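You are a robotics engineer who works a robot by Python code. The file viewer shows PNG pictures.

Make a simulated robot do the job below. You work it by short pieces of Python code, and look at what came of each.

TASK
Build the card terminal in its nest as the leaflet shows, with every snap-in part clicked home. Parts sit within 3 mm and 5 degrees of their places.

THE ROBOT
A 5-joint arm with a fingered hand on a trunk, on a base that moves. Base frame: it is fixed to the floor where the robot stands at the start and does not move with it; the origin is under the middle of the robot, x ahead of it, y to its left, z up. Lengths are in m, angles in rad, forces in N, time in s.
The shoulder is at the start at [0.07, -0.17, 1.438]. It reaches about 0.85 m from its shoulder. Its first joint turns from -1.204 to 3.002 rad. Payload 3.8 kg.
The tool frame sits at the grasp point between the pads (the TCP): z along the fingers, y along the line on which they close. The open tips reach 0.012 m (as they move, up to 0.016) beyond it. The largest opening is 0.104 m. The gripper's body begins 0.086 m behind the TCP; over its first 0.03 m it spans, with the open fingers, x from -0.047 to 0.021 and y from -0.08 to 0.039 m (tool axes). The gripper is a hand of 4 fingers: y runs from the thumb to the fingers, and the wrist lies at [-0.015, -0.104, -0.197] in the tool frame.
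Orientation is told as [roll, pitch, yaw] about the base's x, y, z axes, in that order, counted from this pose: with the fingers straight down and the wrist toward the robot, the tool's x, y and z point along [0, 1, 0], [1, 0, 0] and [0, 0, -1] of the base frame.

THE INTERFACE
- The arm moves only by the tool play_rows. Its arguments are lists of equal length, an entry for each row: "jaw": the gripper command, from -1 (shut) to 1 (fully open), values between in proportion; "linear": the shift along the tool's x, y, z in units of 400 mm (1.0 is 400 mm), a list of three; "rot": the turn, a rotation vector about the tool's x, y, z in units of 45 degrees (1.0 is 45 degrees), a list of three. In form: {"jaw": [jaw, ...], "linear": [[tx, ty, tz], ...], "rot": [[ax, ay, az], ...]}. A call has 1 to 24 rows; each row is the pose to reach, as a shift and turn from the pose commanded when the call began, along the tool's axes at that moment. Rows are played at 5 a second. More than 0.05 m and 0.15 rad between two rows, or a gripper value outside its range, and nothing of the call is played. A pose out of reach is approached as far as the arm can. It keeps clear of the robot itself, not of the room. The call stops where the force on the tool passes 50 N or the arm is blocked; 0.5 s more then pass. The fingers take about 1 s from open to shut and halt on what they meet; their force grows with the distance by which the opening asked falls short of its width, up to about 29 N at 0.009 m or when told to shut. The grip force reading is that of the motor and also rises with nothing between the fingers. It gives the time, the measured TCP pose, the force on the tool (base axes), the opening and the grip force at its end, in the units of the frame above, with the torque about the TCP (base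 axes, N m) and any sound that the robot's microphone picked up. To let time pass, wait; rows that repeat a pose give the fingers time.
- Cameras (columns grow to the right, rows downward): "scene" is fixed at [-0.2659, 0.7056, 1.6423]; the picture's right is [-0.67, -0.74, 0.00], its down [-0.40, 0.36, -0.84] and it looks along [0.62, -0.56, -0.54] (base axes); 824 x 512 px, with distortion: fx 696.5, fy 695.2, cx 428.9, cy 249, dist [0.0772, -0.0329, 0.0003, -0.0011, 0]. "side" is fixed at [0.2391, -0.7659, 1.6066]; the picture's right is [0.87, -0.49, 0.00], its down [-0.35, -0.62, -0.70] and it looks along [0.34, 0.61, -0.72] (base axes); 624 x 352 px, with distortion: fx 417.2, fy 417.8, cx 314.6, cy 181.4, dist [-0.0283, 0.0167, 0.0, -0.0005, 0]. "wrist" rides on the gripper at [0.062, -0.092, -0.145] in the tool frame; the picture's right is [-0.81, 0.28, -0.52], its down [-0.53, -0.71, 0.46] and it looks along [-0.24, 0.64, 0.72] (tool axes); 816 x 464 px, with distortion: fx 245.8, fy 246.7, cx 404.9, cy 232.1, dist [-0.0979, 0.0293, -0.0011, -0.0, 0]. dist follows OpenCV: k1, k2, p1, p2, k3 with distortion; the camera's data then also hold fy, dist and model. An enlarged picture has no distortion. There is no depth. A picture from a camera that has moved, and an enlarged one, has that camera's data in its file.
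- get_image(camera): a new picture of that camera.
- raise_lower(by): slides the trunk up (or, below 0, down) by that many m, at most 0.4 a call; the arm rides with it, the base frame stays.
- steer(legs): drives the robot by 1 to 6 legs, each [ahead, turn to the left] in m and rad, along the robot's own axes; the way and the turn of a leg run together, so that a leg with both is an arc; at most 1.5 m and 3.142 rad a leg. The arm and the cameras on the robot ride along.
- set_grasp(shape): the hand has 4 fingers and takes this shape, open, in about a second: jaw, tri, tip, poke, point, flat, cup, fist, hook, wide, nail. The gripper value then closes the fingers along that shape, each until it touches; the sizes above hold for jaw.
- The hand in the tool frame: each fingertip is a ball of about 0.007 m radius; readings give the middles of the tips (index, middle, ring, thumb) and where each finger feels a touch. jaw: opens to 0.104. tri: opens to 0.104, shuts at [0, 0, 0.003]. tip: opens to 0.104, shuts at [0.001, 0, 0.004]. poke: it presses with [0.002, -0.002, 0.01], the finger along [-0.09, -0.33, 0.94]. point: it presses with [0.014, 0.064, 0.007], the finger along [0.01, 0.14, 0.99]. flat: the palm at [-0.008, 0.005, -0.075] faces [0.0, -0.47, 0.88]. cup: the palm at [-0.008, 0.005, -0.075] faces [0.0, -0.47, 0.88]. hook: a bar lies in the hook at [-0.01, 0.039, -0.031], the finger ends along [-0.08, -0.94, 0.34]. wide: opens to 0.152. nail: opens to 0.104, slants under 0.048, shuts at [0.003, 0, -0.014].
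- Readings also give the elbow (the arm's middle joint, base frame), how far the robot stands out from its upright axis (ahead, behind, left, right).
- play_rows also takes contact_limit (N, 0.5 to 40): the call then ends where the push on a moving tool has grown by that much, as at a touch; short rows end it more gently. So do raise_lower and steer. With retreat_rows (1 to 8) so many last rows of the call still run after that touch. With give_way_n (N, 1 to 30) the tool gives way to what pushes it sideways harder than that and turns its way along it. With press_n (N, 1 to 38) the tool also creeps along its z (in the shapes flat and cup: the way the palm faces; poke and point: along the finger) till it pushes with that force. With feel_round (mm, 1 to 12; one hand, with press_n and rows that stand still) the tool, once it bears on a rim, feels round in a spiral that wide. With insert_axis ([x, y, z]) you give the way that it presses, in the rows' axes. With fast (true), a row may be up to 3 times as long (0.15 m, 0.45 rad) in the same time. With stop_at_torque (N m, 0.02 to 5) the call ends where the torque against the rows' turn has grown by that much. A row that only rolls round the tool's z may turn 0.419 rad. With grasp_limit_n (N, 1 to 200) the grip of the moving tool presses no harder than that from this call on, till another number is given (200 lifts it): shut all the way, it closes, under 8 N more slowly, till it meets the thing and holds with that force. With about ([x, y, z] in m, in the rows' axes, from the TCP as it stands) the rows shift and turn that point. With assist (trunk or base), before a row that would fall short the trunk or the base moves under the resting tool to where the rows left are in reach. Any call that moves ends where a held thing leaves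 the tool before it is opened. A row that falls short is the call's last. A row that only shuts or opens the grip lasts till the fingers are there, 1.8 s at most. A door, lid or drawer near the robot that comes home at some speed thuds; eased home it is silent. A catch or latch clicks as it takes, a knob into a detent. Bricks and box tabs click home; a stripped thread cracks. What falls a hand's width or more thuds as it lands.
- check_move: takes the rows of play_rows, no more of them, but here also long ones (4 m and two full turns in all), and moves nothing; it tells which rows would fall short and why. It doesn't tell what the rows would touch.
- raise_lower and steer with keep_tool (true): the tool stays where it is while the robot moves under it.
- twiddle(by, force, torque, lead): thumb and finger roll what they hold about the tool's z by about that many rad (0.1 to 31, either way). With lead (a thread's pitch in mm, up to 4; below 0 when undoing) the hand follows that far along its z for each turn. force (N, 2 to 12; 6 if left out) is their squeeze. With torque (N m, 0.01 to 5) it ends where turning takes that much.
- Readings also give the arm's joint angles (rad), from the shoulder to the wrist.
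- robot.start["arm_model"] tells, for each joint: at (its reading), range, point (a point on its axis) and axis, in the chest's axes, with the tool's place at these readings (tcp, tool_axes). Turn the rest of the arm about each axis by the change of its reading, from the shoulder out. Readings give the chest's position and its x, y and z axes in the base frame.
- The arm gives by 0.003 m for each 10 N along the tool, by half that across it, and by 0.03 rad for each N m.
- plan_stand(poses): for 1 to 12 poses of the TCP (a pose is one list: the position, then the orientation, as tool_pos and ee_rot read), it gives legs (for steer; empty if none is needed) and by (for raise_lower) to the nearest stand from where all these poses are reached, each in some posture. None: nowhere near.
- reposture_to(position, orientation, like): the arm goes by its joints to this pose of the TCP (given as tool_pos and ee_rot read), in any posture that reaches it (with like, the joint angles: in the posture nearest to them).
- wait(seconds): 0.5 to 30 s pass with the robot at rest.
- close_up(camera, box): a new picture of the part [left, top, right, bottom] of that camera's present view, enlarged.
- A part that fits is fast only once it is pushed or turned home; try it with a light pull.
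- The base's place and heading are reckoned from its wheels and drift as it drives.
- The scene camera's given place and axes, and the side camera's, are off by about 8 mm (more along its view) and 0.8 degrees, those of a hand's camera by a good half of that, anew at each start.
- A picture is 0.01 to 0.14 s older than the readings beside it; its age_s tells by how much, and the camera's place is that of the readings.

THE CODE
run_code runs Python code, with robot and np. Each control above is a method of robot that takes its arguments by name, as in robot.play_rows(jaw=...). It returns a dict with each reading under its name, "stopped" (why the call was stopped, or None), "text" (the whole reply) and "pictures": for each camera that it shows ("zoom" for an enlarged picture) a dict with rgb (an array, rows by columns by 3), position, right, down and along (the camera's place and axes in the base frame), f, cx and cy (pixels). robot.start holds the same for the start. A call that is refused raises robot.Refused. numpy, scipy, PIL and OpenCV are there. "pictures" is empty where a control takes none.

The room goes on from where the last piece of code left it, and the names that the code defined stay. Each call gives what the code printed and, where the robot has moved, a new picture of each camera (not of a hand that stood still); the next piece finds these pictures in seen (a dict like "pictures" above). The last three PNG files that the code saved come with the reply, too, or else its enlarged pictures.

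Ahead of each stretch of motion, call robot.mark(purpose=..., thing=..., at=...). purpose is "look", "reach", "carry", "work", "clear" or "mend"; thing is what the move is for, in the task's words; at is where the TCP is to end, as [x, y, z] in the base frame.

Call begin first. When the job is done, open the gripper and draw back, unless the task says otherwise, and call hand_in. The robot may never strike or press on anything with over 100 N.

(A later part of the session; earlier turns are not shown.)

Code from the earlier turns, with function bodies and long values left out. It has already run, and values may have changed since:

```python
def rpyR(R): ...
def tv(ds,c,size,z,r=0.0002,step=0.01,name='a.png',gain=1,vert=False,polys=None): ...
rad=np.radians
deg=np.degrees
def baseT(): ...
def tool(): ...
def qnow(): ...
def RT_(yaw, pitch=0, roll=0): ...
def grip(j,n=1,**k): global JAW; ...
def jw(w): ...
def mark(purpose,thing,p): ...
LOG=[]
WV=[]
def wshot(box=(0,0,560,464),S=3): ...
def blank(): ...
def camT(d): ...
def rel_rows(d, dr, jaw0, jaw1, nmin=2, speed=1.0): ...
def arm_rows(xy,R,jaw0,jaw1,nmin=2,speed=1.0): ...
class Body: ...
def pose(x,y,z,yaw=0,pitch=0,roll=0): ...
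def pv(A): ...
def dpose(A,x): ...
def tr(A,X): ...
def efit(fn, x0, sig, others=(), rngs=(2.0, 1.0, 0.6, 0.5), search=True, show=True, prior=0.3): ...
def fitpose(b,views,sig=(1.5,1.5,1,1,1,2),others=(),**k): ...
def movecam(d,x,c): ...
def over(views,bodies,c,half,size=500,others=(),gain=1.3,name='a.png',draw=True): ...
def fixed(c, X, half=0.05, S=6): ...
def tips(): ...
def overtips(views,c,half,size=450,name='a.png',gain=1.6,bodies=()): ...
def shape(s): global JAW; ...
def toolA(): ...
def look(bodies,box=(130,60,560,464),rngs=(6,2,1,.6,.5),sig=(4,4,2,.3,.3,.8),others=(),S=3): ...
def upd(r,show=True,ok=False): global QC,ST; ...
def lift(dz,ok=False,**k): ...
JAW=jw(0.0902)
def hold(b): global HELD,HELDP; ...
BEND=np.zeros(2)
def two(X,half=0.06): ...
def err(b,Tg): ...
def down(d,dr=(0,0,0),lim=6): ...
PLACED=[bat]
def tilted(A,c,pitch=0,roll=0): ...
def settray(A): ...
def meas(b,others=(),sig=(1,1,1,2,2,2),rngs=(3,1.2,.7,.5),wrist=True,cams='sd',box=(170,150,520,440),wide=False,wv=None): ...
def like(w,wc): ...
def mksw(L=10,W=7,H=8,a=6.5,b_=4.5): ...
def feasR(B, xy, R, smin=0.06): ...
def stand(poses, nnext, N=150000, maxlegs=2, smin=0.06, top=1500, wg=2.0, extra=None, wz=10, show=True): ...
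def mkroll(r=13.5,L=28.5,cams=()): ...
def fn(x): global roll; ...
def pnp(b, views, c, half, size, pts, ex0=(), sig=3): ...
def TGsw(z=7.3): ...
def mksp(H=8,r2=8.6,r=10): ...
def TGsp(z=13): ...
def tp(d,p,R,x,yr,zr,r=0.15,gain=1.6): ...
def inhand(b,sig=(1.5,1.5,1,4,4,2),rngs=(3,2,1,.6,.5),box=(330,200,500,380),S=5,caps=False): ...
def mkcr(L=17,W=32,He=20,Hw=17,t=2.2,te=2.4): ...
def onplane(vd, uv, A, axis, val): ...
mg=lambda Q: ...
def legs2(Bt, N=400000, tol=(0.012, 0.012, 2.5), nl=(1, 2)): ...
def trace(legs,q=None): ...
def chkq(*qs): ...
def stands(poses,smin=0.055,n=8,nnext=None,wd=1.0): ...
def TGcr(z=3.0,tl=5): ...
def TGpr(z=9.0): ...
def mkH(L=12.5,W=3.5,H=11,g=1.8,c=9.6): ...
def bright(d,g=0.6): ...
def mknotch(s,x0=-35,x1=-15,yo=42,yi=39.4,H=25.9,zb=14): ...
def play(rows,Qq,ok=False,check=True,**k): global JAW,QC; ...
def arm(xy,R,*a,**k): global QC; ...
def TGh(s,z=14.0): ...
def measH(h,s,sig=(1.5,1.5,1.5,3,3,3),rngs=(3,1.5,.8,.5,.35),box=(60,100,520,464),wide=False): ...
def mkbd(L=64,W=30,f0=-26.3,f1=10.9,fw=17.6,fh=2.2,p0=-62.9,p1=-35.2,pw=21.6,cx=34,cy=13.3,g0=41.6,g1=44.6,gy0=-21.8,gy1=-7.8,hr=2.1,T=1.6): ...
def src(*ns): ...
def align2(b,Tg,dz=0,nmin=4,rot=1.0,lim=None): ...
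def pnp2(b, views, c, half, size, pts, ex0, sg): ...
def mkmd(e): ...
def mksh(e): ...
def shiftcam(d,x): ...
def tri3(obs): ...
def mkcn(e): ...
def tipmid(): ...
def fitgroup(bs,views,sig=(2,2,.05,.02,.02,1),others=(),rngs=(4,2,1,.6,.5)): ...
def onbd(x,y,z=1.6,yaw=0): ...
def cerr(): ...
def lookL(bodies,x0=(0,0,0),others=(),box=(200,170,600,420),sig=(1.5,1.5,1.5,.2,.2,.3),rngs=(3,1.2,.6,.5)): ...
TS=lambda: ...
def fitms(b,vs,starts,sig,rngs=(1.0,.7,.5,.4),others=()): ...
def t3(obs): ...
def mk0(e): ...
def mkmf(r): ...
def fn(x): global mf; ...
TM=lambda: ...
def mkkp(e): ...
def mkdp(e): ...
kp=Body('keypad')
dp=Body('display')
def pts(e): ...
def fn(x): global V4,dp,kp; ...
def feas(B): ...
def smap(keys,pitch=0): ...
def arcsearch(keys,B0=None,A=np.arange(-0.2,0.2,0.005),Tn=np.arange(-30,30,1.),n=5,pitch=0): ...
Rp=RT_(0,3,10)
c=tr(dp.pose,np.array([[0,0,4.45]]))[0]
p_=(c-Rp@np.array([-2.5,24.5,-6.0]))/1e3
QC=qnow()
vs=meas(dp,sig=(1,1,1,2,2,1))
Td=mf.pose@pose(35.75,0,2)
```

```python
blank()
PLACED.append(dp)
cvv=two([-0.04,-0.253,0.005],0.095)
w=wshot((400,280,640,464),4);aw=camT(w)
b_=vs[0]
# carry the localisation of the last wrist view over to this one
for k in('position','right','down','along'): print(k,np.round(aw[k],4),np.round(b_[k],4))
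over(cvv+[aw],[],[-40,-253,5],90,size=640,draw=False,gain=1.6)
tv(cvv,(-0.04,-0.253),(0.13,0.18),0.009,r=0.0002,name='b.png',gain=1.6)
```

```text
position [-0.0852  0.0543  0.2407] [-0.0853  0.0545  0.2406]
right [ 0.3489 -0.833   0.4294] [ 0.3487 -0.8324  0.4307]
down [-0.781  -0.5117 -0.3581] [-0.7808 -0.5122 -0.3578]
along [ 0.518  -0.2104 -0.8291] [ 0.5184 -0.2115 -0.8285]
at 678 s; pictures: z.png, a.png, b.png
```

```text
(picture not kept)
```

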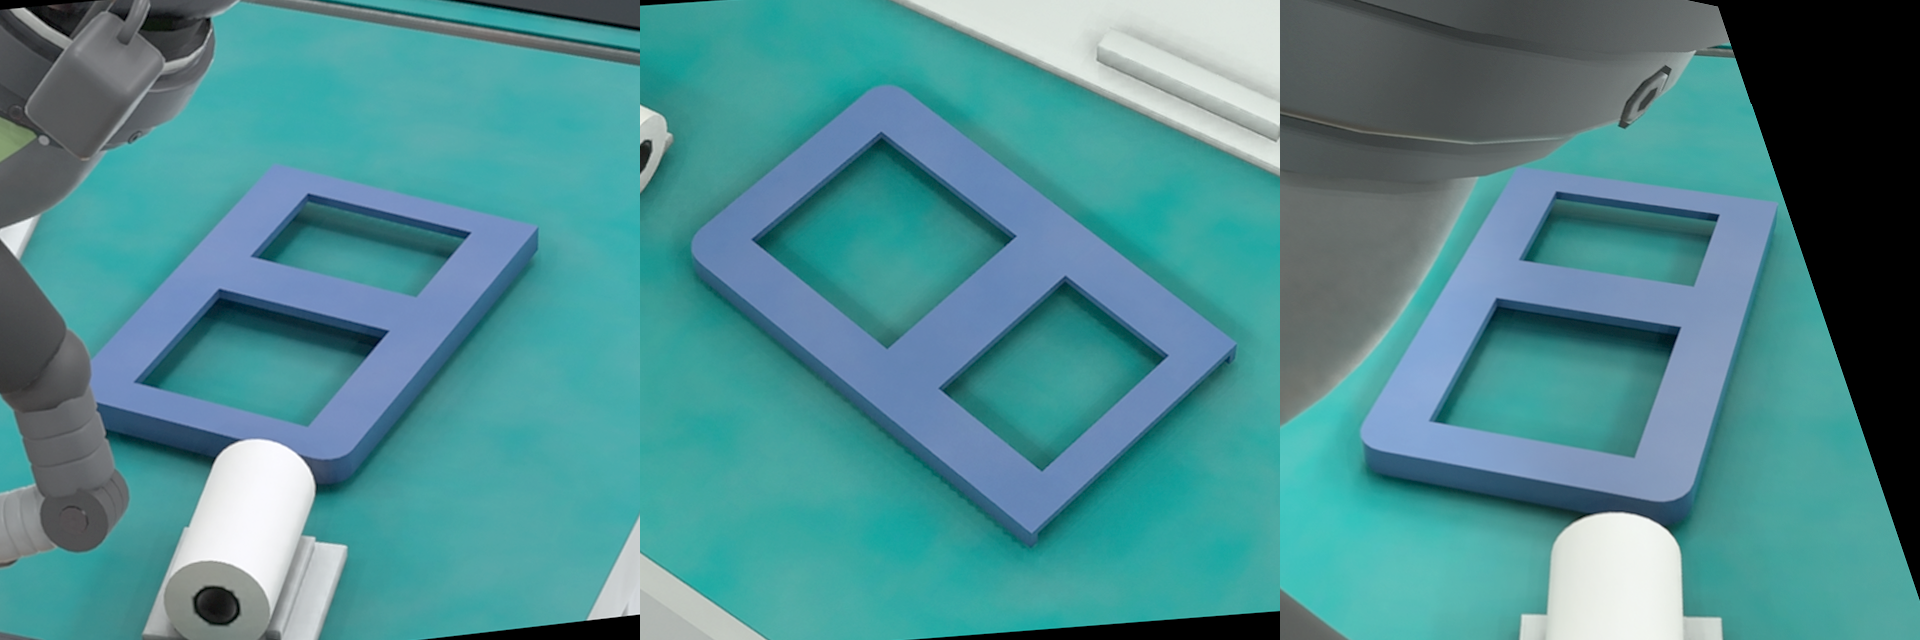

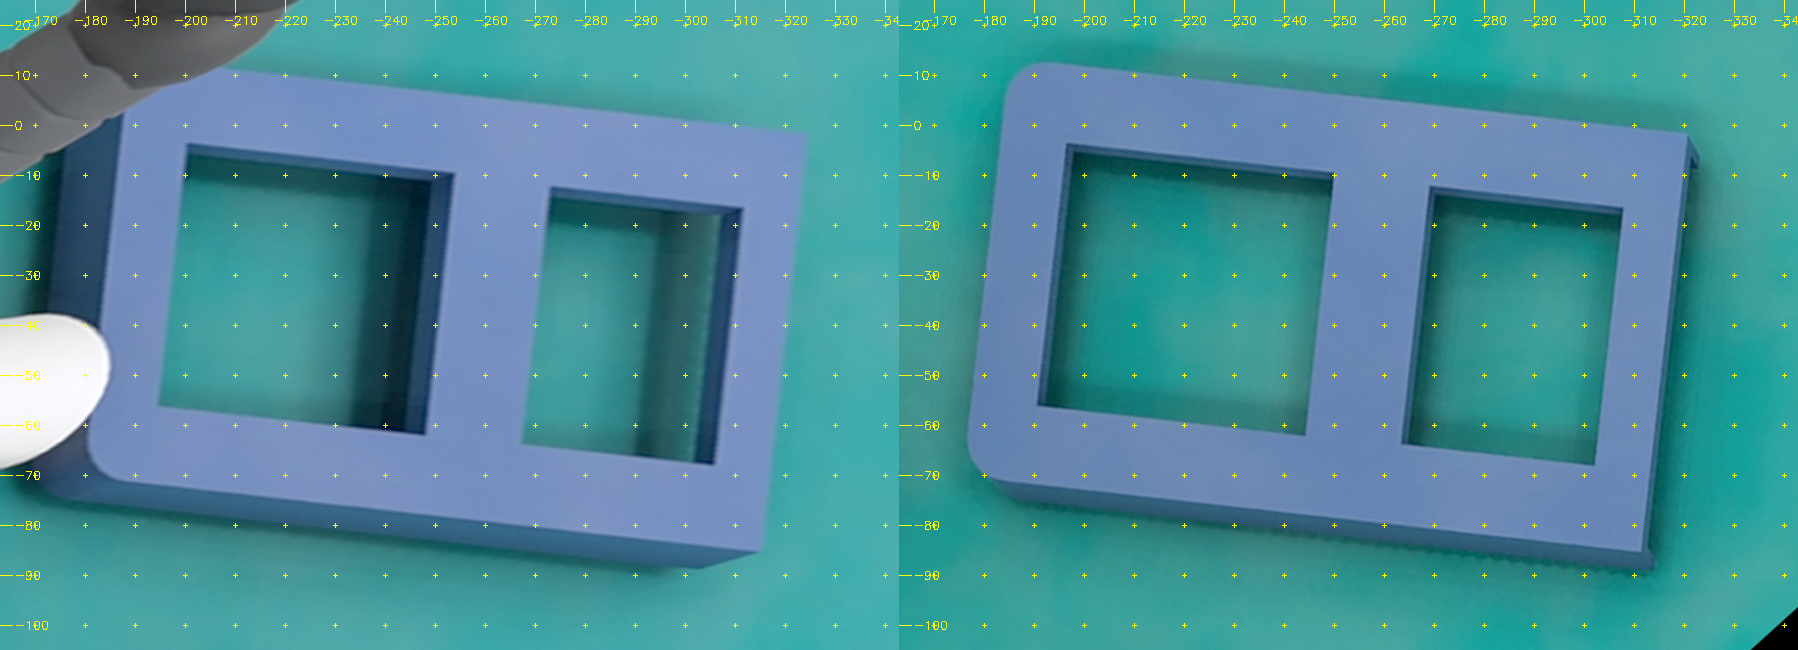

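```python
blank()
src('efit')
def mkcv(p):
    L,W,h,a0,a1,aw_,b0,b1,bw,t,r=p;b=Body('front cover');x0=-L/2;x1=L/2;y=W/2
    for z in(0,-h):
        b.seg((x0+r,-y,z),(x1-.5,-y,z)).seg((x0+r,y,z),(x1-.5,y,z)).seg((x0,-y+r,z),(x0,y-r,z))
        for s in(1,-1):
            for a in rad(np.array([18,36,54,72])):
                c=np.array([x0+r-r*np.cos(a),s*(y-r+r*np.sin(a)),z]);tt=np.array([np.sin(a),s*np.cos(a),0])*.4;b.seg(c-tt,c+tt)
    b.seg((x1,-y+.5,0),(x1,y-.5,0)).seg((x1,-y+3,-t),(x1,y-3,-t))
    for s in(1,-1): b.seg((x1,s*y,-.7),(x1,s*y,-h+.7))
    for z in(0,-t): b.rect(a0,a1,-aw_,aw_,z,.7).rect(b0,b1,-bw,bw,z,.7)
    b.occ(x0+.1,a0,-y+r/2,y-r/2,-t,0).occ(a1,b0,-y,y,-t,0).occ(b1,x1,-y,y,-t,0).occ(x0+r/2,x1,aw_,y,-t,0).occ(x0+r/2,x1,-y,-aw_,-t,0)
    b.occ(x0+r,x1,y-2.5,y,-h,0).occ(x0+r,x1,-y,-y+2.5,-h,0).occ(x0,x0+2.5,-y+r,y-r,-h,0)
    for s in(1,-1): b.occ(x0+r*.3,x0+r,s*(y-r),s*(y-r*.3),-h,0)
    return b
pc0=np.array([136.3,84,8,-55.05,-1.25,26.15,18.15,56.95,25.8,2.5,9.]);A0=pose(-36.2,-249.3,11,-96.2)
def fn(x):
    global cv_
    cv_=mkcv(pc0+x[6:17]);cv_.pose=dpose(A0,x[:6]);return [cv_],[cvv[0],cvv[1],movecam(aw,x[17:],np.array([-0.04,-0.25,0.]))]
x=efit(fn,np.zeros(23),[2,2,2,.3,.3,1]+[1,1,2,1,1,1,1,1,1,1,1]+[2,2,2,.3,.3,.3],[roll],rngs=(4,2,1,.6,.5))
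_,vv=fn(x);print(pv(cv_.pose),(pc0+x[6:17]).round(2),x[17:].round(2))
over(vv,[cv_],[-38,-251,5],90,size=640,gain=1.6)
```

```text
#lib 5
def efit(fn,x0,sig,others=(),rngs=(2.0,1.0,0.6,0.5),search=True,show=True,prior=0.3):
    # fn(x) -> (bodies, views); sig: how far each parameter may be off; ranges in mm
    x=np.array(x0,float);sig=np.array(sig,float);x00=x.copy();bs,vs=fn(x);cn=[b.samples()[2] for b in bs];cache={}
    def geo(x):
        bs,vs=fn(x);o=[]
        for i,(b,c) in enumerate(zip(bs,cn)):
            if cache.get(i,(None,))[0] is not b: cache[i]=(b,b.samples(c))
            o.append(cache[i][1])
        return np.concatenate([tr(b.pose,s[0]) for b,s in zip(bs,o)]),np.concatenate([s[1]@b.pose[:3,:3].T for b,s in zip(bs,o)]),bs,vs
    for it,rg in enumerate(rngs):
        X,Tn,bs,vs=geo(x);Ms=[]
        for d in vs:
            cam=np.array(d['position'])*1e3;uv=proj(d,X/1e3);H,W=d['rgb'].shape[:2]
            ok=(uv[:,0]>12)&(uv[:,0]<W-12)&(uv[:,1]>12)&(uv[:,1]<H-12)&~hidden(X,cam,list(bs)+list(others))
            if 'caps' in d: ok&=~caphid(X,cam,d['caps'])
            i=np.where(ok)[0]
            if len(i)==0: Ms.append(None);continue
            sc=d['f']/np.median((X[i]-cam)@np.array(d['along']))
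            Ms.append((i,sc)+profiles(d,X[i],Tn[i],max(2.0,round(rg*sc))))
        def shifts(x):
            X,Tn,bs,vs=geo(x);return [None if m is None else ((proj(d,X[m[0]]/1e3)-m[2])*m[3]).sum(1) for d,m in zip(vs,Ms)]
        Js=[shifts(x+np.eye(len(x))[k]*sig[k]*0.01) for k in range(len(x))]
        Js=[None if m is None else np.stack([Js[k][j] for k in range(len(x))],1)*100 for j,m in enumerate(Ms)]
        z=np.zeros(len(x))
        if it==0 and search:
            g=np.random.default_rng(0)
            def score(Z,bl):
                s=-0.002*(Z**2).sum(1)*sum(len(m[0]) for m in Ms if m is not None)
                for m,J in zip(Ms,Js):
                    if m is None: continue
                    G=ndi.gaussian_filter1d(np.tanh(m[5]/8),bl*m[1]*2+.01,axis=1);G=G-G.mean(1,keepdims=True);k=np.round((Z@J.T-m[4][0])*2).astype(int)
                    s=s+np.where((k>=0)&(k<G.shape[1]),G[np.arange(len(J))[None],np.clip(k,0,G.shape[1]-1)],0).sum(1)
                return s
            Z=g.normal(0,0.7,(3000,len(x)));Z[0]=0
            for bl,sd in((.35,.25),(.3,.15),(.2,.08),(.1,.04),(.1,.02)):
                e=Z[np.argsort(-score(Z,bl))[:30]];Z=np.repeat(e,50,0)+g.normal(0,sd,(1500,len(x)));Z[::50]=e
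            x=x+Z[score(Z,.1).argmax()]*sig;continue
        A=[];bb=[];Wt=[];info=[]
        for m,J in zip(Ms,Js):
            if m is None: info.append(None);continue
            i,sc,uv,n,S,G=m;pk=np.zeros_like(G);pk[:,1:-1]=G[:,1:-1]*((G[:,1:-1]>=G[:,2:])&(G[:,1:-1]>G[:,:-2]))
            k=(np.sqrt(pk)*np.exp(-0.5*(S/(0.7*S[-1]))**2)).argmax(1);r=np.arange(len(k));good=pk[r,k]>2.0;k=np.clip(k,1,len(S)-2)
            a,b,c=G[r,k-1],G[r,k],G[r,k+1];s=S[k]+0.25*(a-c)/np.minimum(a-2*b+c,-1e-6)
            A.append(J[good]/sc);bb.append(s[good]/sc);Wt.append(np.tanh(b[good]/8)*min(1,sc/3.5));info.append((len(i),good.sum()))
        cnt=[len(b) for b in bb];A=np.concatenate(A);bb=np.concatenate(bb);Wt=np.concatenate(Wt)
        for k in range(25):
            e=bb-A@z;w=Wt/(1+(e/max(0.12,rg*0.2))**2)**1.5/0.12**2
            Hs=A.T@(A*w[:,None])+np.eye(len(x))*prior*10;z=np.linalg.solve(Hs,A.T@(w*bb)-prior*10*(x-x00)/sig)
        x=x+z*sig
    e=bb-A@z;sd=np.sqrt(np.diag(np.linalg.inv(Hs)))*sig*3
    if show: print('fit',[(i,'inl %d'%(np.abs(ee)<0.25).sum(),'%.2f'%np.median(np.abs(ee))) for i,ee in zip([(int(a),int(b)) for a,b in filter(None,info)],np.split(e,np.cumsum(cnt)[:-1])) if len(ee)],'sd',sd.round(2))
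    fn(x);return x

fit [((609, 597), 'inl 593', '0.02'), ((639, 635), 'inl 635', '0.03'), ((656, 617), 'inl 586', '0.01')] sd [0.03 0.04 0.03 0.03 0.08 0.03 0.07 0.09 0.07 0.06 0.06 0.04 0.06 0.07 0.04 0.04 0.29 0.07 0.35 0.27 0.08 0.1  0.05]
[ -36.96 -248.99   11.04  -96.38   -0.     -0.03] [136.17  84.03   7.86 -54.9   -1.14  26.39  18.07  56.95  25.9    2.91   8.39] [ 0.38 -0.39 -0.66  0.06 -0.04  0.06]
at 678 s; pictures: z.png, a.png
```

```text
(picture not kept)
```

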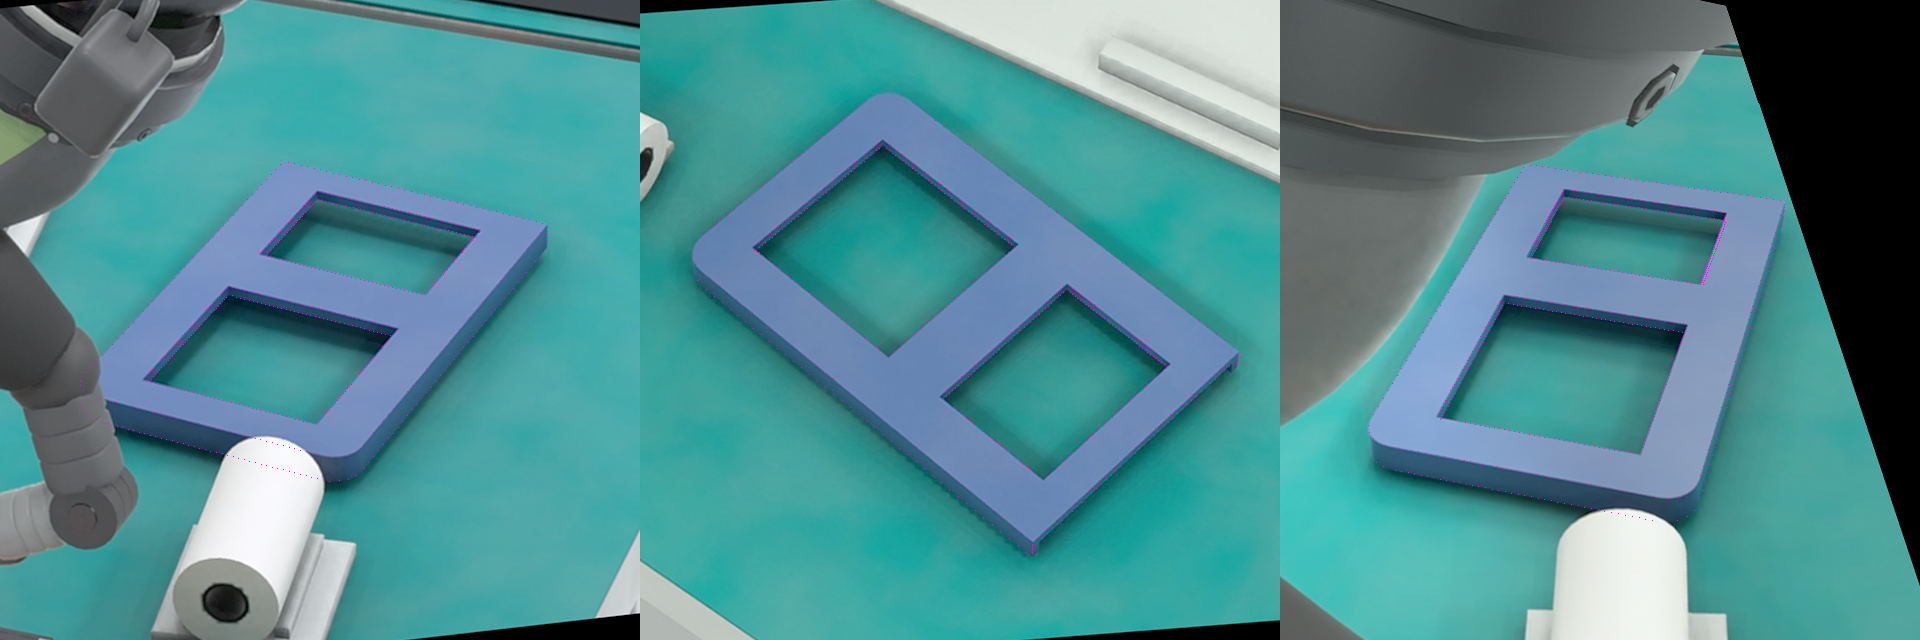

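```python
blank()
cv=cv_;PC=pc0+x[6:17];CV0=cv.pose.copy()
last=None
for l in LOG:
    if l.get('shape') in('tri','jaw'):
        k=(l['shape'],round(l['gripper_width']*1e3),round(l['grip_force']/3))
        if k!=last: print(l['time'],l['shape'],l['gripper_width'],l['grip_force'],(np.array(l['fingertips'])[[0,1,3]]*1e3).round(1).tolist(),[None if t is None else (np.array(t)*1e3).round(1).tolist() for t in l.get('touch') or []],l['ft_force'])
        last=k
```

```text
0.0 jaw 0.1034 0.1 [[6.3, 58.0, 2.5], [-11.2, 59.3, 4.3], [0.5, -58.7, 1.0]] [] [0.9, -0.2, 0.4]
3.1 jaw 0.1036 0.0 [[6.3, 58.0, 2.5], [-11.2, 59.3, 4.3], [0.5, -58.7, 1.0]] [] [-0.3, 0.1, 0.0]
9.8 tri 0.1021 0.0 [[8.3, 58.4, 2.5], [-9.2, 58.5, 3.3], [0.5, -58.7, 1.0]] [] [0.2, 0.3, 0.5]
12.8 tri 0.0944 0.2 [[7.4, 54.9, 5.3], [-9.2, 55.7, 4.6], [0.0, -55.8, 2.7]] [] [-1.1, 0.0, -0.5]
13.8 tri 0.095 0.1 [[9.7, 56.1, 4.1], [-9.2, 55.7, 4.6], [0.3, -57.0, 1.9]] [] [0.2, -0.4, 0.8]
14.8 tri 0.0811 12.0 [[9.2, 46.9, 4.6], [-8.5, 47.2, 4.2], [0.0, -48.1, 3.7]] [[9.2, 40.2, 4.8], [-9.6, 42.1, 4.8], None, [-0.6, -41.4, 2.0]] [-0.3, -0.4, 0.1]
16.7 tri 0.0323 12.5 [[7.2, 18.8, 1.7], [-8.9, 21.3, 2.7], [1.3, -12.2, 0.0]] [] [-0.5, 0.2, -0.1]
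18.9 tri 0.0001 12.2 [[8.7, 3.4, 4.3], [-10.2, 2.7, 3.3], [-0.3, -2.1, 1.9]] [] [0.5, 0.4, 3.3]
59.7 jaw 0.0946 0.0 [[3.7, 56.0, 3.7], [-10.6, 50.9, 4.3], [0.3, -56.8, 2.6]] [] [-0.1, 0.4, 0.7]
61.8 jaw 0.0979 0.1 [[5.7, 54.5, 3.9], [-11.0, 58.6, 3.3], [0.0, -59.3, 2.6]] [] [-0.1, 0.9, -0.5]
67.1 jaw 0.0282 15.8 [[5.6, 40.0, 7.4], [-10.3, 11.5, 3.5], [0.7, -0.3, 0.4]] [None, [-11.5, 5.9, 1.8], None, [0.4, 3.1, 3.0]] [-0.6, 0.1, -0.4]
72.1 jaw 0.0291 15.7 [[5.6, 40.0, 7.4], [-11.9, 7.6, 3.2], [4.8, -3.6, 2.0]] [None, [-11.4, 5.3, 0.7], None, [4.5, 0.3, 3.9]] [-9.2, 12.5, 8.9]
72.9 jaw 0.0277 16.6 [[5.6, 40.0, 7.4], [-11.0, 12.0, 4.7], [3.8, 2.4, -0.6]] [None, [-10.6, 8.7, 3.0], None, [2.4, 6.3, 3.3]] [0.4, -0.8, 2.1]
77.0 jaw 0.047 0.1 [[6.1, 29.7, 3.4], [-11.2, 30.6, 3.8], [0.2, -30.4, 2.6]] [] [-0.4, -0.2, 0.7]
82.6 jaw 0.0082 13.8 [[5.6, 9.0, 3.2], [-10.9, 10.0, 3.5], [1.3, -6.7, 2.6]] [] [0.1, -0.2, 0.1]
85.2 jaw 0.0061 0.0 [[5.8, 10.0, 3.8], [-11.1, 9.4, 4.3], [-0.6, -10.1, 3.1]] [] [-0.3, -0.3, 0.8]
95.9 jaw 0.0902 0.0 [[6.2, 51.6, 4.3], [-11.5, 52.0, 4.1], [0.2, -53.2, 2.6]] [] [0.4, -0.6, 0.3]
97.2 jaw 0.0982 0.1 [[6.0, 54.6, 3.8], [-11.1, 56.7, 3.7], [0.7, -56.7, 1.3]] [] [0.2, 0.5, -0.3]
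100.5 tri 0.0975 0.0 [[8.7, 57.6, 3.3], [-9.0, 58.5, 4.5], [0.7, -58.5, 2.1]] [] [0.6, 0.3, -0.4]
111.1 tri 0.0859 20.2 [[8.0, 44.6, 4.8], [-9.2, 45.1, 3.3], [1.3, -48.0, 4.0]] [[8.1, 41.8, 5.2], [-9.1, 41.9, 3.7], None, [0.8, -42.4, -6.4]] [-0.1, 1.0, 1.0]
116.8 tri 0.0853 20.1 [[7.3, 44.1, 5.4], [-9.4, 43.6, 4.2], [0.6, -49.0, 3.9]] [[8.1, 40.4, 2.5], [-9.4, 40.2, 3.8], None, [-0.4, -44.5, -5.7]] [0.4, -0.5, -0.1]
122.4 tri 0.0843 20.1 [[7.3, 44.1, 5.4], [-8.4, 43.4, 5.2], [-0.5, -49.7, 4.2]] [[7.6, 38.3, 3.0], [-8.2, 38.6, 4.3], None, [0.5, -45.9, -3.1]] [-0.2, 0.2, -0.4]
127.0 tri 0.098 0.0 [[7.4, 57.0, 4.6], [-9.7, 57.6, 3.5], [0.4, -58.1, 2.3]] [] [-0.1, 0.5, 0.7]
at 678 s; pictures: z.png
```

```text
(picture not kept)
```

```python
blank()
c=tr(cv.pose,np.array([[8.47,0,0]]))[0];print(c)
for nm,ps in [('pick-96',[(c[:2]/1e3,RT_(-96.4))]),('pick84',[(c[:2]/1e3,RT_(83.6))]),('place0',[((-0.0215,0),RT_(0))]),('place180',[((-0.0215,0),RT_(180))]),('both A',[(c[:2]/1e3,RT_(-96.4)),((-0.0215,0),RT_(0))]),('both B',[(c[:2]/1e3,RT_(83.6)),((-0.0215,0),RT_(180))])]:
    print(nm);stands(ps,smin=0.05,n=5)
b0=baseT();print(b0[:2],deg(b0[2]))
```

```text
[ -37.8967 -257.4123   11.0375]
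pick-96
none
pick84
4744 stands
[-0.48  0.24  4.  ] cost -3.2 s 0.081 [-0.29]
[-0.42  0.26 -4.  ] cost -2.9 s 0.088 [-0.3]
[-0.5   0.24  8.  ] cost -2.9 s 0.076 [-0.29]
[-0.4   0.26 -8.  ] cost -2.9 s 0.089 [-0.29]
[-0.4   0.24 -8.  ] cost -2.8 s 0.096 [-0.31]
place0
2948 stands
[-0.48  0.24  8.  ] cost -3.8 s 0.063 [-0.36]
[-0.54  0.24  8.  ] cost -2.5 s 0.073 [-0.36]
[-0.52  0.24  8.  ] cost -2.5 s 0.07 [-0.36]
[-0.48  0.24  4.  ] cost -2.4 s 0.068 [-0.34]
[-0.5   0.24  8.  ] cost -2.4 s 0.067 [-0.36]
place180
188 stands
[-0.56 -0.3  72.  ] cost 4.4 s 0.083 [-0.27]
[-0.54 -0.3  72.  ] cost 4.6 s 0.09 [-0.29]
[-0.52 -0.3  72.  ] cost 4.7 s 0.096 [-0.3]
[-0.54 -0.28 68.  ] cost 4.7 s 0.084 [-0.27]
[-0.52 -0.28 68.  ] cost 4.8 s 0.088 [-0.28]
both A
none
both B
153 stands
[-0.56 -0.3  72.  ] cost 4.4 s 0.083 [-0.55 -0.27]
[-0.54 -0.3  72.  ] cost 4.6 s 0.09 [-0.55 -0.29]
[-0.52 -0.3  72.  ] cost 4.7 s 0.096 [-0.56 -0.3 ]
[-0.54 -0.28 68.  ] cost 4.7 s 0.084 [-0.54 -0.27]
[-0.52 -0.28 68.  ] cost 4.8 s 0.088 [-0.54 -0.28]
[-0.4727  0.249 ] 9.283651987395066
at 678 s; pictures: z.png
```

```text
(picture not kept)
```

```python
blank()
pcv=two([0.28,-0.118,0.01],0.07)
w=wshot((440,110,570,210),6);aw2=camT(w)
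over(pcv+[aw2],[],[280,-118,8],65,size=640,draw=False,gain=2.2)
print([ (i,d['st']['time'],d['rgb'].shape) for i,d in enumerate(WV) if d['rgb'].shape[1]>1500][-40:])
```

```text
[(105, 429.7, (1429, 1834, 3)), (107, 436.3, (1643, 1970, 3)), (108, 436.3, (1203, 1505, 3)), (109, 438.8, (1203, 1505, 3)), (110, 440.4, (1203, 1505, 3)), (111, 441.3, (1203, 1505, 3)), (112, 442.2, (1203, 1505, 3)), (113, 446.6, (1420, 1730, 3)), (114, 449.1, (1420, 1730, 3)), (115, 451.1, (1420, 1730, 3)), (116, 453.0, (1420, 1730, 3)), (117, 454.0, (1420, 1730, 3)), (119, 456.8, (1420, 1730, 3)), (141, 536.3, (1151, 1537, 3)), (142, 540.0, (1151, 1537, 3)), (143, 540.0, (1254, 2071, 3)), (144, 540.0, (1254, 2071, 3)), (145, 541.3, (1254, 2071, 3)), (147, 549.6, (1229, 1600, 3)), (148, 551.9, (1229, 1600, 3)), (149, 554.6, (1229, 1600, 3)), (150, 556.6, (1229, 1600, 3)), (151, 557.7, (1229, 1600, 3)), (152, 558.6, (1229, 1600, 3)), (153, 561.6, (1229, 1600, 3)), (154, 563.0, (1229, 1600, 3)), (155, 564.4, (1229, 1600, 3)), (156, 571.1, (1469, 1654, 3)), (157, 573.4, (1469, 1654, 3)), (161, 583.9, (1420, 1730, 3)), (162, 589.4, (1420, 1730, 3)), (163, 591.3, (1420, 1730, 3)), (164, 593.0, (1420, 1730, 3)), (165, 594.8, (1420, 1730, 3)), (166, 596.5, (1420, 1730, 3)), (167, 597.6, (1420, 1730, 3)), (168, 599.2, (1420, 1730, 3)), (169, 600.3, (1420, 1730, 3)), (170, 601.2, (1420, 1730, 3)), (171, 604.4, (1420, 1730, 3))]
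at 678 s; pictures: z.png, a.png
```

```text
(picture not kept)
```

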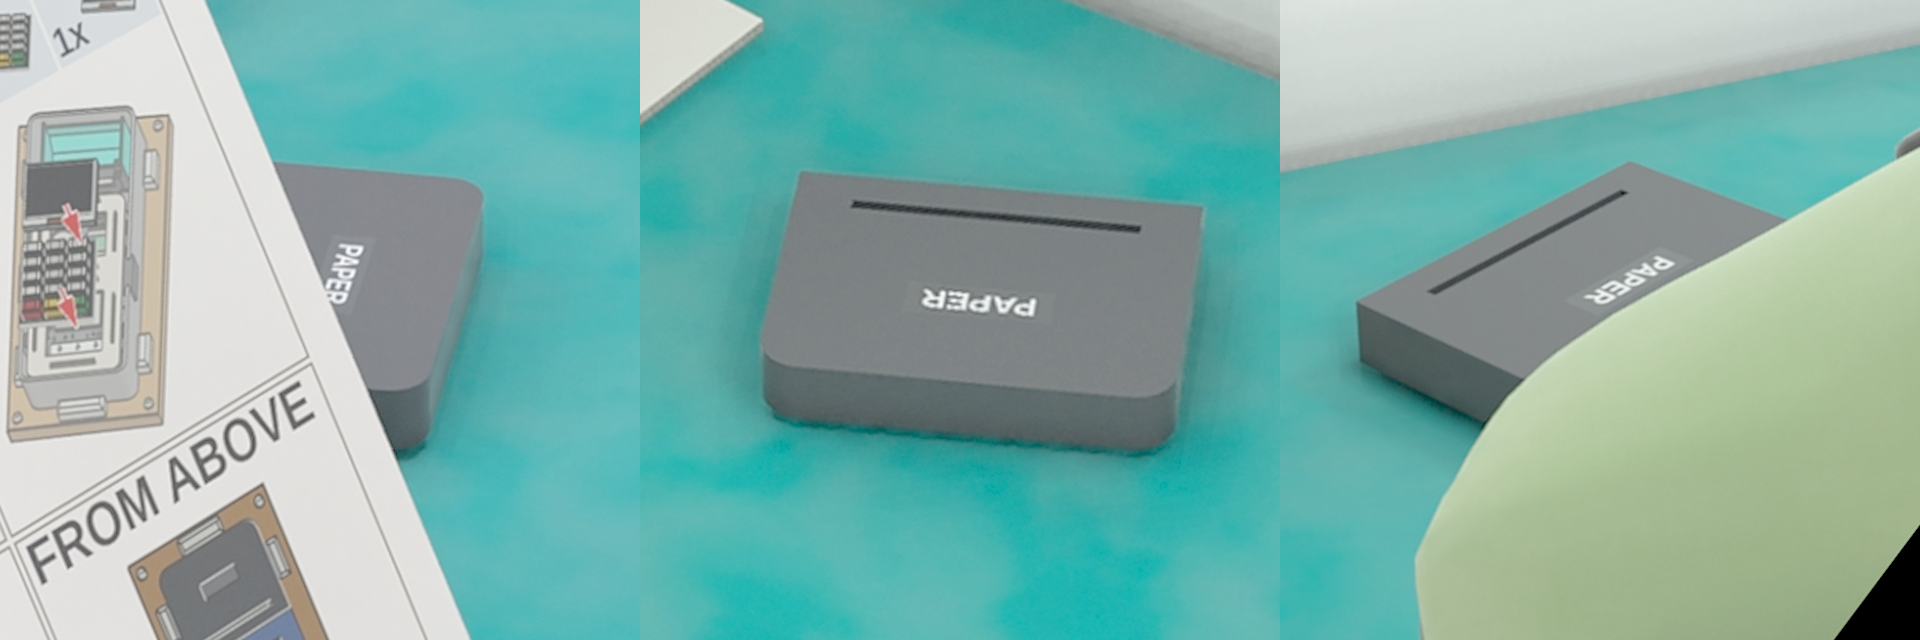

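```python
blank()
last=None
for l in LOG:
    if (l.get('shape') in('tri','tip') and l['grip_force']>2 and (l['time']>100 or l['time']<18)) :
        tt=[None if t is None else (np.array(t)*1e3).round(1).tolist() for t in l.get('touch') or []]
        k=(l['shape'],round(l['gripper_width']*1e3/4))
        if l['gripper_width']>0.04: print(l['time'],l['shape'],'z%.1f'%(l['tool_pos'][2]*1e3-820),'w',l['gripper_width'],l['grip_force'],(np.array(l['fingertips'])[[0,3]]*1e3).round(1).tolist(),[t for t in tt if t],(l['stopped'] or '')[:30])
```

```text
14.8 tri z24.7 w 0.0811 12.0 [[9.2, 46.9, 4.6], [0.0, -48.1, 3.7]] [[9.2, 40.2, 4.8], [-9.6, 42.1, 4.8], [-0.6, -41.4, 2.0]] 
111.1 tri z19.8 w 0.0859 20.2 [[8.0, 44.6, 4.8], [1.3, -48.0, 4.0]] [[8.1, 41.8, 5.2], [-9.1, 41.9, 3.7], [0.8, -42.4, -6.4]] 
112.0 tri z30.0 w 0.0859 20.3 [[8.0, 44.6, 4.8], [0.6, -49.0, 3.9]] [[8.2, 41.2, 5.0], [-9.3, 40.8, 3.7], [0.0, -42.6, -5.4]] 
112.6 tri z30.0 w 0.0859 19.8 [[8.0, 44.6, 4.8], [0.6, -49.0, 3.9]] [[8.3, 41.7, 4.0], [-9.3, 41.1, 3.8], [1.2, -43.3, -5.8]] 
114.6 tri z30.1 w 0.0858 20.2 [[8.0, 44.6, 4.8], [0.6, -49.0, 3.9]] [[8.0, 40.6, 5.2], [-9.0, 40.9, 4.7], [-0.3, -43.7, -5.9]] 
116.8 tri z173.9 w 0.0853 20.1 [[7.3, 44.1, 5.4], [0.6, -49.0, 3.9]] [[8.1, 40.4, 2.5], [-9.4, 40.2, 3.8], [-0.4, -44.5, -5.7]] 
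119.9 tri z85.5 w 0.0847 20.2 [[7.3, 44.1, 5.4], [-0.5, -49.7, 4.2]] [[7.7, 38.8, 2.9], [-9.3, 39.2, 4.0], [0.1, -44.6, -4.2]] 
121.3 tri z87.0 w 0.0847 20.3 [[7.3, 44.1, 5.4], [-0.5, -49.7, 4.2]] [[7.8, 38.8, 2.9], [-8.9, 38.4, 3.6], [-0.4, -44.0, -3.8]] 
122.4 tri z53.7 w 0.0843 20.1 [[7.3, 44.1, 5.4], [-0.5, -49.7, 4.2]] [[7.6, 38.3, 3.0], [-8.2, 38.6, 4.3], [0.5, -45.9, -3.1]] 
123.2 tri z52.8 w 0.0843 20.1 [[7.3, 44.1, 5.4], [-0.5, -49.7, 4.2]] [[8.7, 38.9, 3.3], [-8.1, 38.9, 4.3], [0.0, -44.6, -2.3]] 
124.1 tri z42.3 w 0.0843 20.6 [[7.3, 44.1, 5.4], [-0.5, -49.7, 4.2]] [[7.7, 39.5, 2.6], [-7.7, 39.1, 3.7], [0.0, -45.2, -2.9]] 
125.6 tri z30.4 w 0.0838 20.0 [[8.2, 42.6, 4.2], [-0.5, -49.7, 4.2]] [[7.9, 39.8, 2.8], [-8.8, 38.2, 4.7], [0.2, -45.2, -2.1]] 
137.7 tip z15.3 w 0.0508 6.9 [[0.0, 30.9, 4.6], [0.0, -35.0, 2.8]] [[0.3, 26.9, 5.2], [0.4, -28.7, 5.6]] 
138.6 tip z24.1 w 0.0501 6.6 [[0.0, 30.9, 4.6], [0.0, -35.0, 2.8]] [[0.3, 26.6, 4.9], [0.4, -29.2, 4.9]] 
140.2 tip z115.1 w 0.0501 7.0 [[0.0, 30.9, 4.6], [0.0, -35.0, 2.8]] [[0.3, 27.6, 5.0], [0.0, -29.2, 4.7]] 
147.6 tip z116.1 w 0.0499 7.0 [[0.0, 30.9, 4.6], [1.5, -35.2, 2.9]] [[0.4, 25.6, 4.8], [0.5, -30.2, 6.3]] 
149.8 tip z77.4 w 0.0499 6.8 [[0.0, 30.9, 4.6], [1.2, -34.7, 2.8]] [[1.0, 25.4, 5.1], [0.9, -30.6, 5.6]] 
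150.8 tip z57.8 w 0.0499 6.5 [[0.0, 30.9, 4.6], [1.2, -34.7, 2.8]] [[0.2, 26.8, 5.2], [1.4, -30.5, 6.9]] 
151.6 tip z61.2 w 0.0499 6.3 [[0.0, 30.9, 4.6], [1.2, -34.7, 2.8]] [[-0.1, 25.6, 5.2], [0.7, -29.9, 5.9]] 
152.6 tip z33.6 w 0.0499 6.8 [[0.0, 30.9, 4.6], [-0.5, -33.7, 3.1]] [[-0.1, 26.9, 5.4], [0.5, -29.3, 6.3]] 
153.2 tip z34.0 w 0.0499 7.3 [[0.0, 30.9, 4.6], [-0.5, -33.7, 3.1]] [[0.4, 25.6, 5.1], [0.0, -29.8, 6.3]] 
154.6 tip z29.3 w 0.0495 4.8 [[0.2, 30.0, 4.0], [-0.5, -33.7, 3.1]] [[1.1, 27.1, 5.0], [0.1, -30.3, 6.7]] the force on the tool changed 
167.9 tip z12.4 w 0.0487 4.4 [[0.2, 30.8, 4.0], [-0.4, -33.6, 3.0]] [[0.6, 26.2, 4.0], [-0.1, -27.8, 5.6]] 
169.6 tip z13.2 w 0.0487 5.1 [[0.2, 30.8, 4.0], [0.3, -32.8, 3.3]] [[-0.3, 26.2, 4.4], [-0.1, -27.9, 4.9]] 
339.6 tip z26.9 w 0.0638 7.1 [[0.2, 36.2, 4.5], [-0.3, -38.6, 2.4]] [[0.7, 32.1, 3.7], [-0.1, -33.5, 3.2]] 
340.4 tip z36.6 w 0.0619 6.7 [[0.2, 36.2, 4.5], [-0.3, -38.6, 2.4]] [[0.1, 32.8, 3.7], [0.1, -33.2, 2.6]] 
342.5 tip z169.7 w 0.0607 6.9 [[0.2, 36.2, 4.5], [-0.3, -38.6, 2.4]] [[-0.3, 31.9, 3.6], [-0.2, -33.9, 3.0]] 
345.5 tip z74.6 w 0.0616 7.0 [[0.2, 36.2, 4.5], [0.0, -39.1, 3.3]] [[0.0, 31.9, 3.9], [-1.3, -33.7, 4.0]] 
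346.3 tip z66.9 w 0.0624 7.2 [[0.2, 36.2, 4.5], [-0.1, -38.5, 3.0]] [[-0.4, 32.6, 3.9], [0.2, -34.0, 3.5]] 
348.4 tip z47.3 w 0.063 7.0 [[0.2, 36.2, 4.5], [-0.1, -38.5, 3.0]] [[-0.7, 32.9, 3.9], [-1.2, -34.8, 4.0]] the force on the tool changed 
349.0 tip z50.1 w 0.063 7.2 [[0.2, 36.2, 4.5], [-0.1, -38.5, 3.0]] [[0.5, 33.0, 4.0], [-0.2, -33.0, 4.5]] 
349.6 tip z47.8 w 0.063 6.8 [[0.2, 36.2, 4.5], [-0.1, -38.5, 3.0]] [[0.0, 33.1, 3.6], [-0.2, -35.5, 5.2]] 
350.3 tip z49.2 w 0.0634 6.9 [[0.2, 36.2, 4.5], [-0.1, -38.5, 3.0]] [[-0.2, 33.2, 3.5], [-0.2, -32.4, 4.1]] 
351.1 tip z47.1 w 0.0634 6.7 [[0.2, 36.2, 4.5], [-0.1, -38.5, 3.0]] [[0.5, 34.5, 4.4], [-0.2, -32.9, 3.3]]
at 678 s; pictures: z.png
```

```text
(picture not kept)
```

```python
blank()
ck=tr(cv.pose,np.array([[-2.3,0,0]]))[0];Rk=RT_(-6.4);print(ck)
rows,zs,Qq=arm_rows(ck[:2]/1e3,Rk,1,jw(0.098));print((zs*1e3).round(0),Qq[-1].round(2))
QS=QC.copy();QC=Qq[-1].copy()
try:
    rows2,dz2,Qq2=rel_rows(np.array([-0.0326,0])-ck[:2]/1e3,np.array([0,0,rad(96.4)]),-1,-1);print((dz2*1e3).round(0),len(dz2),Qq2.round(2))
finally: QC=QS
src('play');print(BEND);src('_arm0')
```

```text
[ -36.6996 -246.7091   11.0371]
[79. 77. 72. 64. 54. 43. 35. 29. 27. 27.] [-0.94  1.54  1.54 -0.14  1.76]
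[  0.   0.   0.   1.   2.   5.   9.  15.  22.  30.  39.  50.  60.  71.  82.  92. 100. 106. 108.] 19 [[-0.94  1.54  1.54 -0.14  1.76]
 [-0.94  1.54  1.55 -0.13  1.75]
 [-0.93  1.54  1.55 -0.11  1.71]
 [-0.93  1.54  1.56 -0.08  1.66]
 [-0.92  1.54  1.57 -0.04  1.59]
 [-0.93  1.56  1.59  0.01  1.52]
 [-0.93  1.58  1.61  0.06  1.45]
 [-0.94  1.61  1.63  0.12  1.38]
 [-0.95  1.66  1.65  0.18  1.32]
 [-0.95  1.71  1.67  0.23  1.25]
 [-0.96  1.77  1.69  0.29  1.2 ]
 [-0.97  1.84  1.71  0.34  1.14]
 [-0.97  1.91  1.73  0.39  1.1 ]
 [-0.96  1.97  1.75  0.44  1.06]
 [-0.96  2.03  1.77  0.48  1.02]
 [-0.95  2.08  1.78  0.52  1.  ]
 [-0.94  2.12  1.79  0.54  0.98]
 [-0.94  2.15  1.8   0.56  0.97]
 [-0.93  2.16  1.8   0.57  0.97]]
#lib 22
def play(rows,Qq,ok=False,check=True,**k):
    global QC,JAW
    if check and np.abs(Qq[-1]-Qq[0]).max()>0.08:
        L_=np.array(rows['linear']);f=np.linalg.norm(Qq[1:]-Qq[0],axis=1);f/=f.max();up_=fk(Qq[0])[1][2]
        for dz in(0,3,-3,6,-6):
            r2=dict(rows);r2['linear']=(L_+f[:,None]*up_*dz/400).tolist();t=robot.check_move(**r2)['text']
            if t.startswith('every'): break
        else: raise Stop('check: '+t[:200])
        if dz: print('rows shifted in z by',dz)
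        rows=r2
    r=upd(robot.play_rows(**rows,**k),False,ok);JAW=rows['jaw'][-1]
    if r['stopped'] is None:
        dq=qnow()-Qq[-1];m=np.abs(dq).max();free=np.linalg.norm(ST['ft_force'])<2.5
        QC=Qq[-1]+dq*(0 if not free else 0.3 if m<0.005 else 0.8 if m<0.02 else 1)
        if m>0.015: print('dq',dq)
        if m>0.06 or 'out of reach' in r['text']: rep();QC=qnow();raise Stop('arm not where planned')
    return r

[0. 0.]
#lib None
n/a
at 678 s; pictures: z.png
```

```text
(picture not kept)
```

```python
blank()
Rk=RT_(-6.4,0,-0.4)
mark('reach','front cover',[ck[0]/1e3,ck[1]/1e3,0.013])
shape('tri')
arm(ck[:2]/1e3,Rk,jw(0.093),zmin=0.04,z=None)
v=look([cv],box=(230,130,520,440),rngs=(8,3,1.5,.7,.5),sig=(3,3,2,.3,.3,.6),S=3,others=[roll])
print(tr(np.linalg.inv(cv.pose),np.r_[[tool()[0]*1e3],tips()]).round(1));print(ST['fingertips'])
over([v,fixed('s',cv.pose[:3,3]/1e3,0.09)],[cv],cv.pose[:3,3]+[0,0,5],85,size=700)
```

```text
t=678.9 tcp [-20.3   1.4  79. ] rpy [2.98 9.11 0.12] F [-0.7, 0.1, 0.0] w 0.0944 gf 0.0  
[[0.0081, 0.0585, 0.0032], [-0.0098, 0.055, 0.0036], [-0.025, -0.0077, -0.0559], [-0.0003, -0.0577, 0.0019]]
t=683.6 tcp [ -37.3 -247.2   42.9] rpy [ 0.    0.06 -6.19] F [-1.0, 0.2, 0.7] w 0.0917 gf 0.2  
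fit [((486, 448), 'inl 409', '0.03')] sd [0.07 0.1  0.12 0.17 0.13 0.07]
cam moved [ 2.02 -0.35 -0.42 -0.05 -0.09  0.08]
tcp moved by [ 2.02 -0.35 -0.42] turn [-0.05 -0.09  0.08]
[[ -1.6   1.4  31.4]
 [-10.3  55.3  27. ]
 [  6.5  55.5  27.5]
 [ 23.4  -6.1  87.3]
 [ -1.  -53.8  28.2]]
[[0.0085, 0.0539, 0.0044], [-0.0083, 0.054, 0.0039], [-0.025, -0.0077, -0.0559], [-0.0003, -0.0552, 0.0032]]
at 684 s; pictures: scene, wrist, side, z.png, a.png
```

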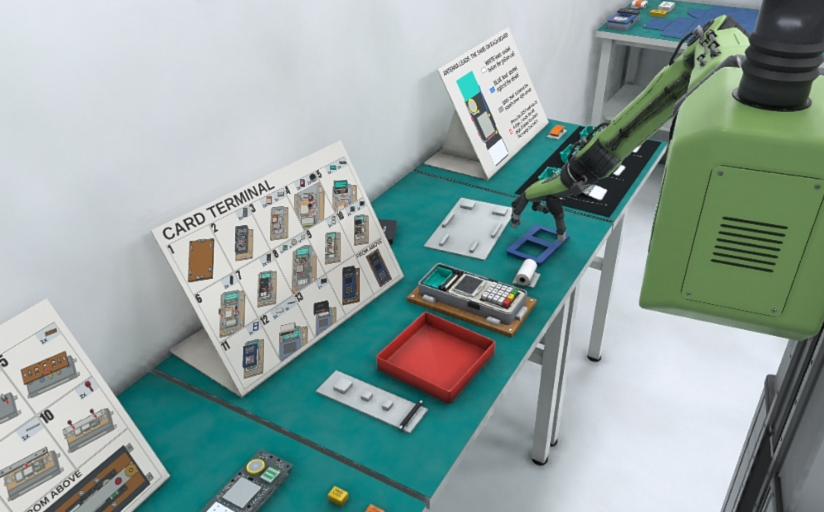

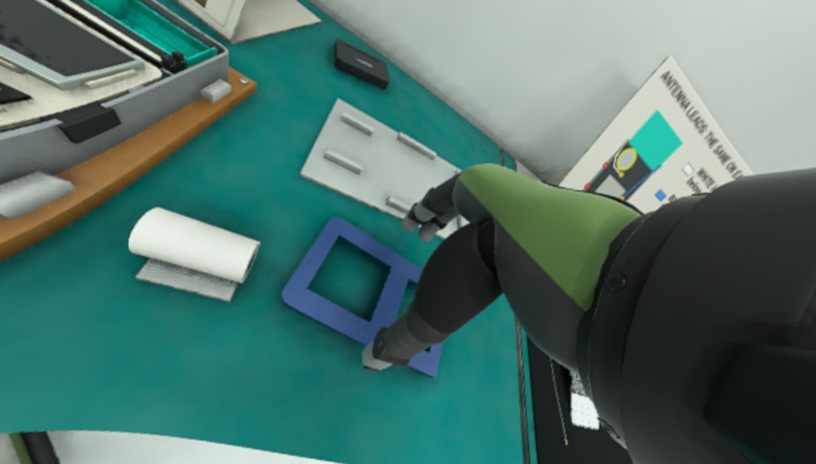

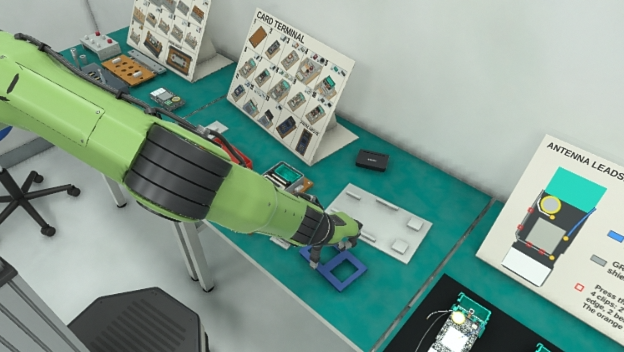

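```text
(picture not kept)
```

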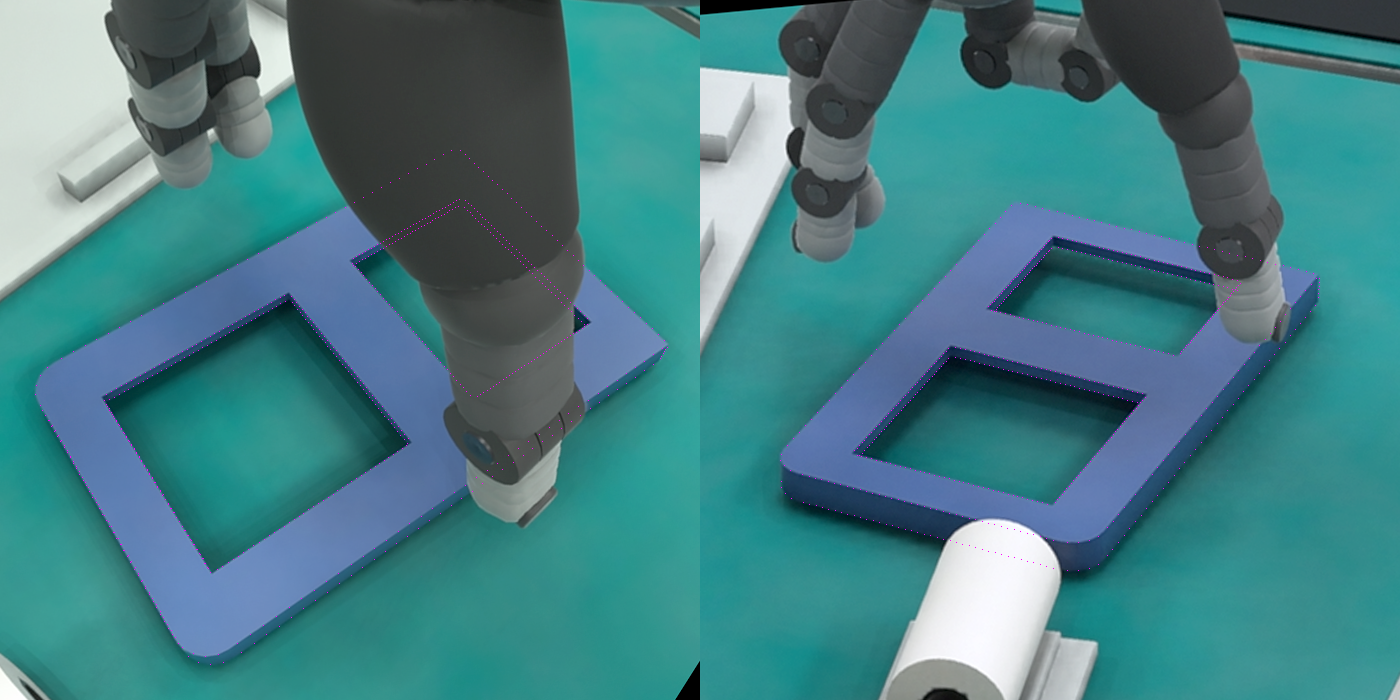

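```python
blank()
Tg=tr(cv.pose,np.array([[-2.3,0.6,0]]))[0];d=Tg-tool()[0]*1e3;d[2]=-32.5;print(d)
down(d,dr=(0,-0.4,0),lim=2);print(ST.get('touch'),ST['fingertips'])
v=look([cv],box=(230,130,520,440),rngs=(3,1.5,.7,.5),sig=(1.5,1.5,1.5,.3,.3,.4),S=3,others=[roll])
print(tr(np.linalg.inv(cv.pose),np.r_[[tool()[0]*1e3],tips()]).round(1))
overtips([v]+two(cv.pose[:3,3]/1e3,0.08),cv.pose[:3,3]+[0,0,0],70,size=600)
```

```text
[ -0.7793   0.7975 -32.5   ]
t=687.0 tcp [ -35.8 -245.2    9.3] rpy [-0.06 -0.69 -5.94] F [-0.3, 0.6, 0.0] w 0.0917 gf 0.1  
None [[0.0085, 0.0539, 0.0044], [-0.0083, 0.054, 0.0039], [-0.025, -0.0077, -0.0559], [-0.0003, -0.0552, 0.0032]]
fit [((465, 420), 'inl 382', '0.03')] sd [0.07 0.04 0.11 0.15 0.11 0.07]
cam moved [ 0.47  1.59  1.15  0.01 -0.11  0.08]
tcp moved by [0.47 1.59 1.15] turn [ 0.01 -0.11  0.08]
[[ -5.6   1.   -0.5]
 [-14.6  54.8  -4.3]
 [  2.2  55.1  -3.8]
 [ 19.5  -7.2  55.3]
 [ -4.8 -54.2  -4.4]]
at 687 s; pictures: scene, wrist, side, z.png, a.png
```

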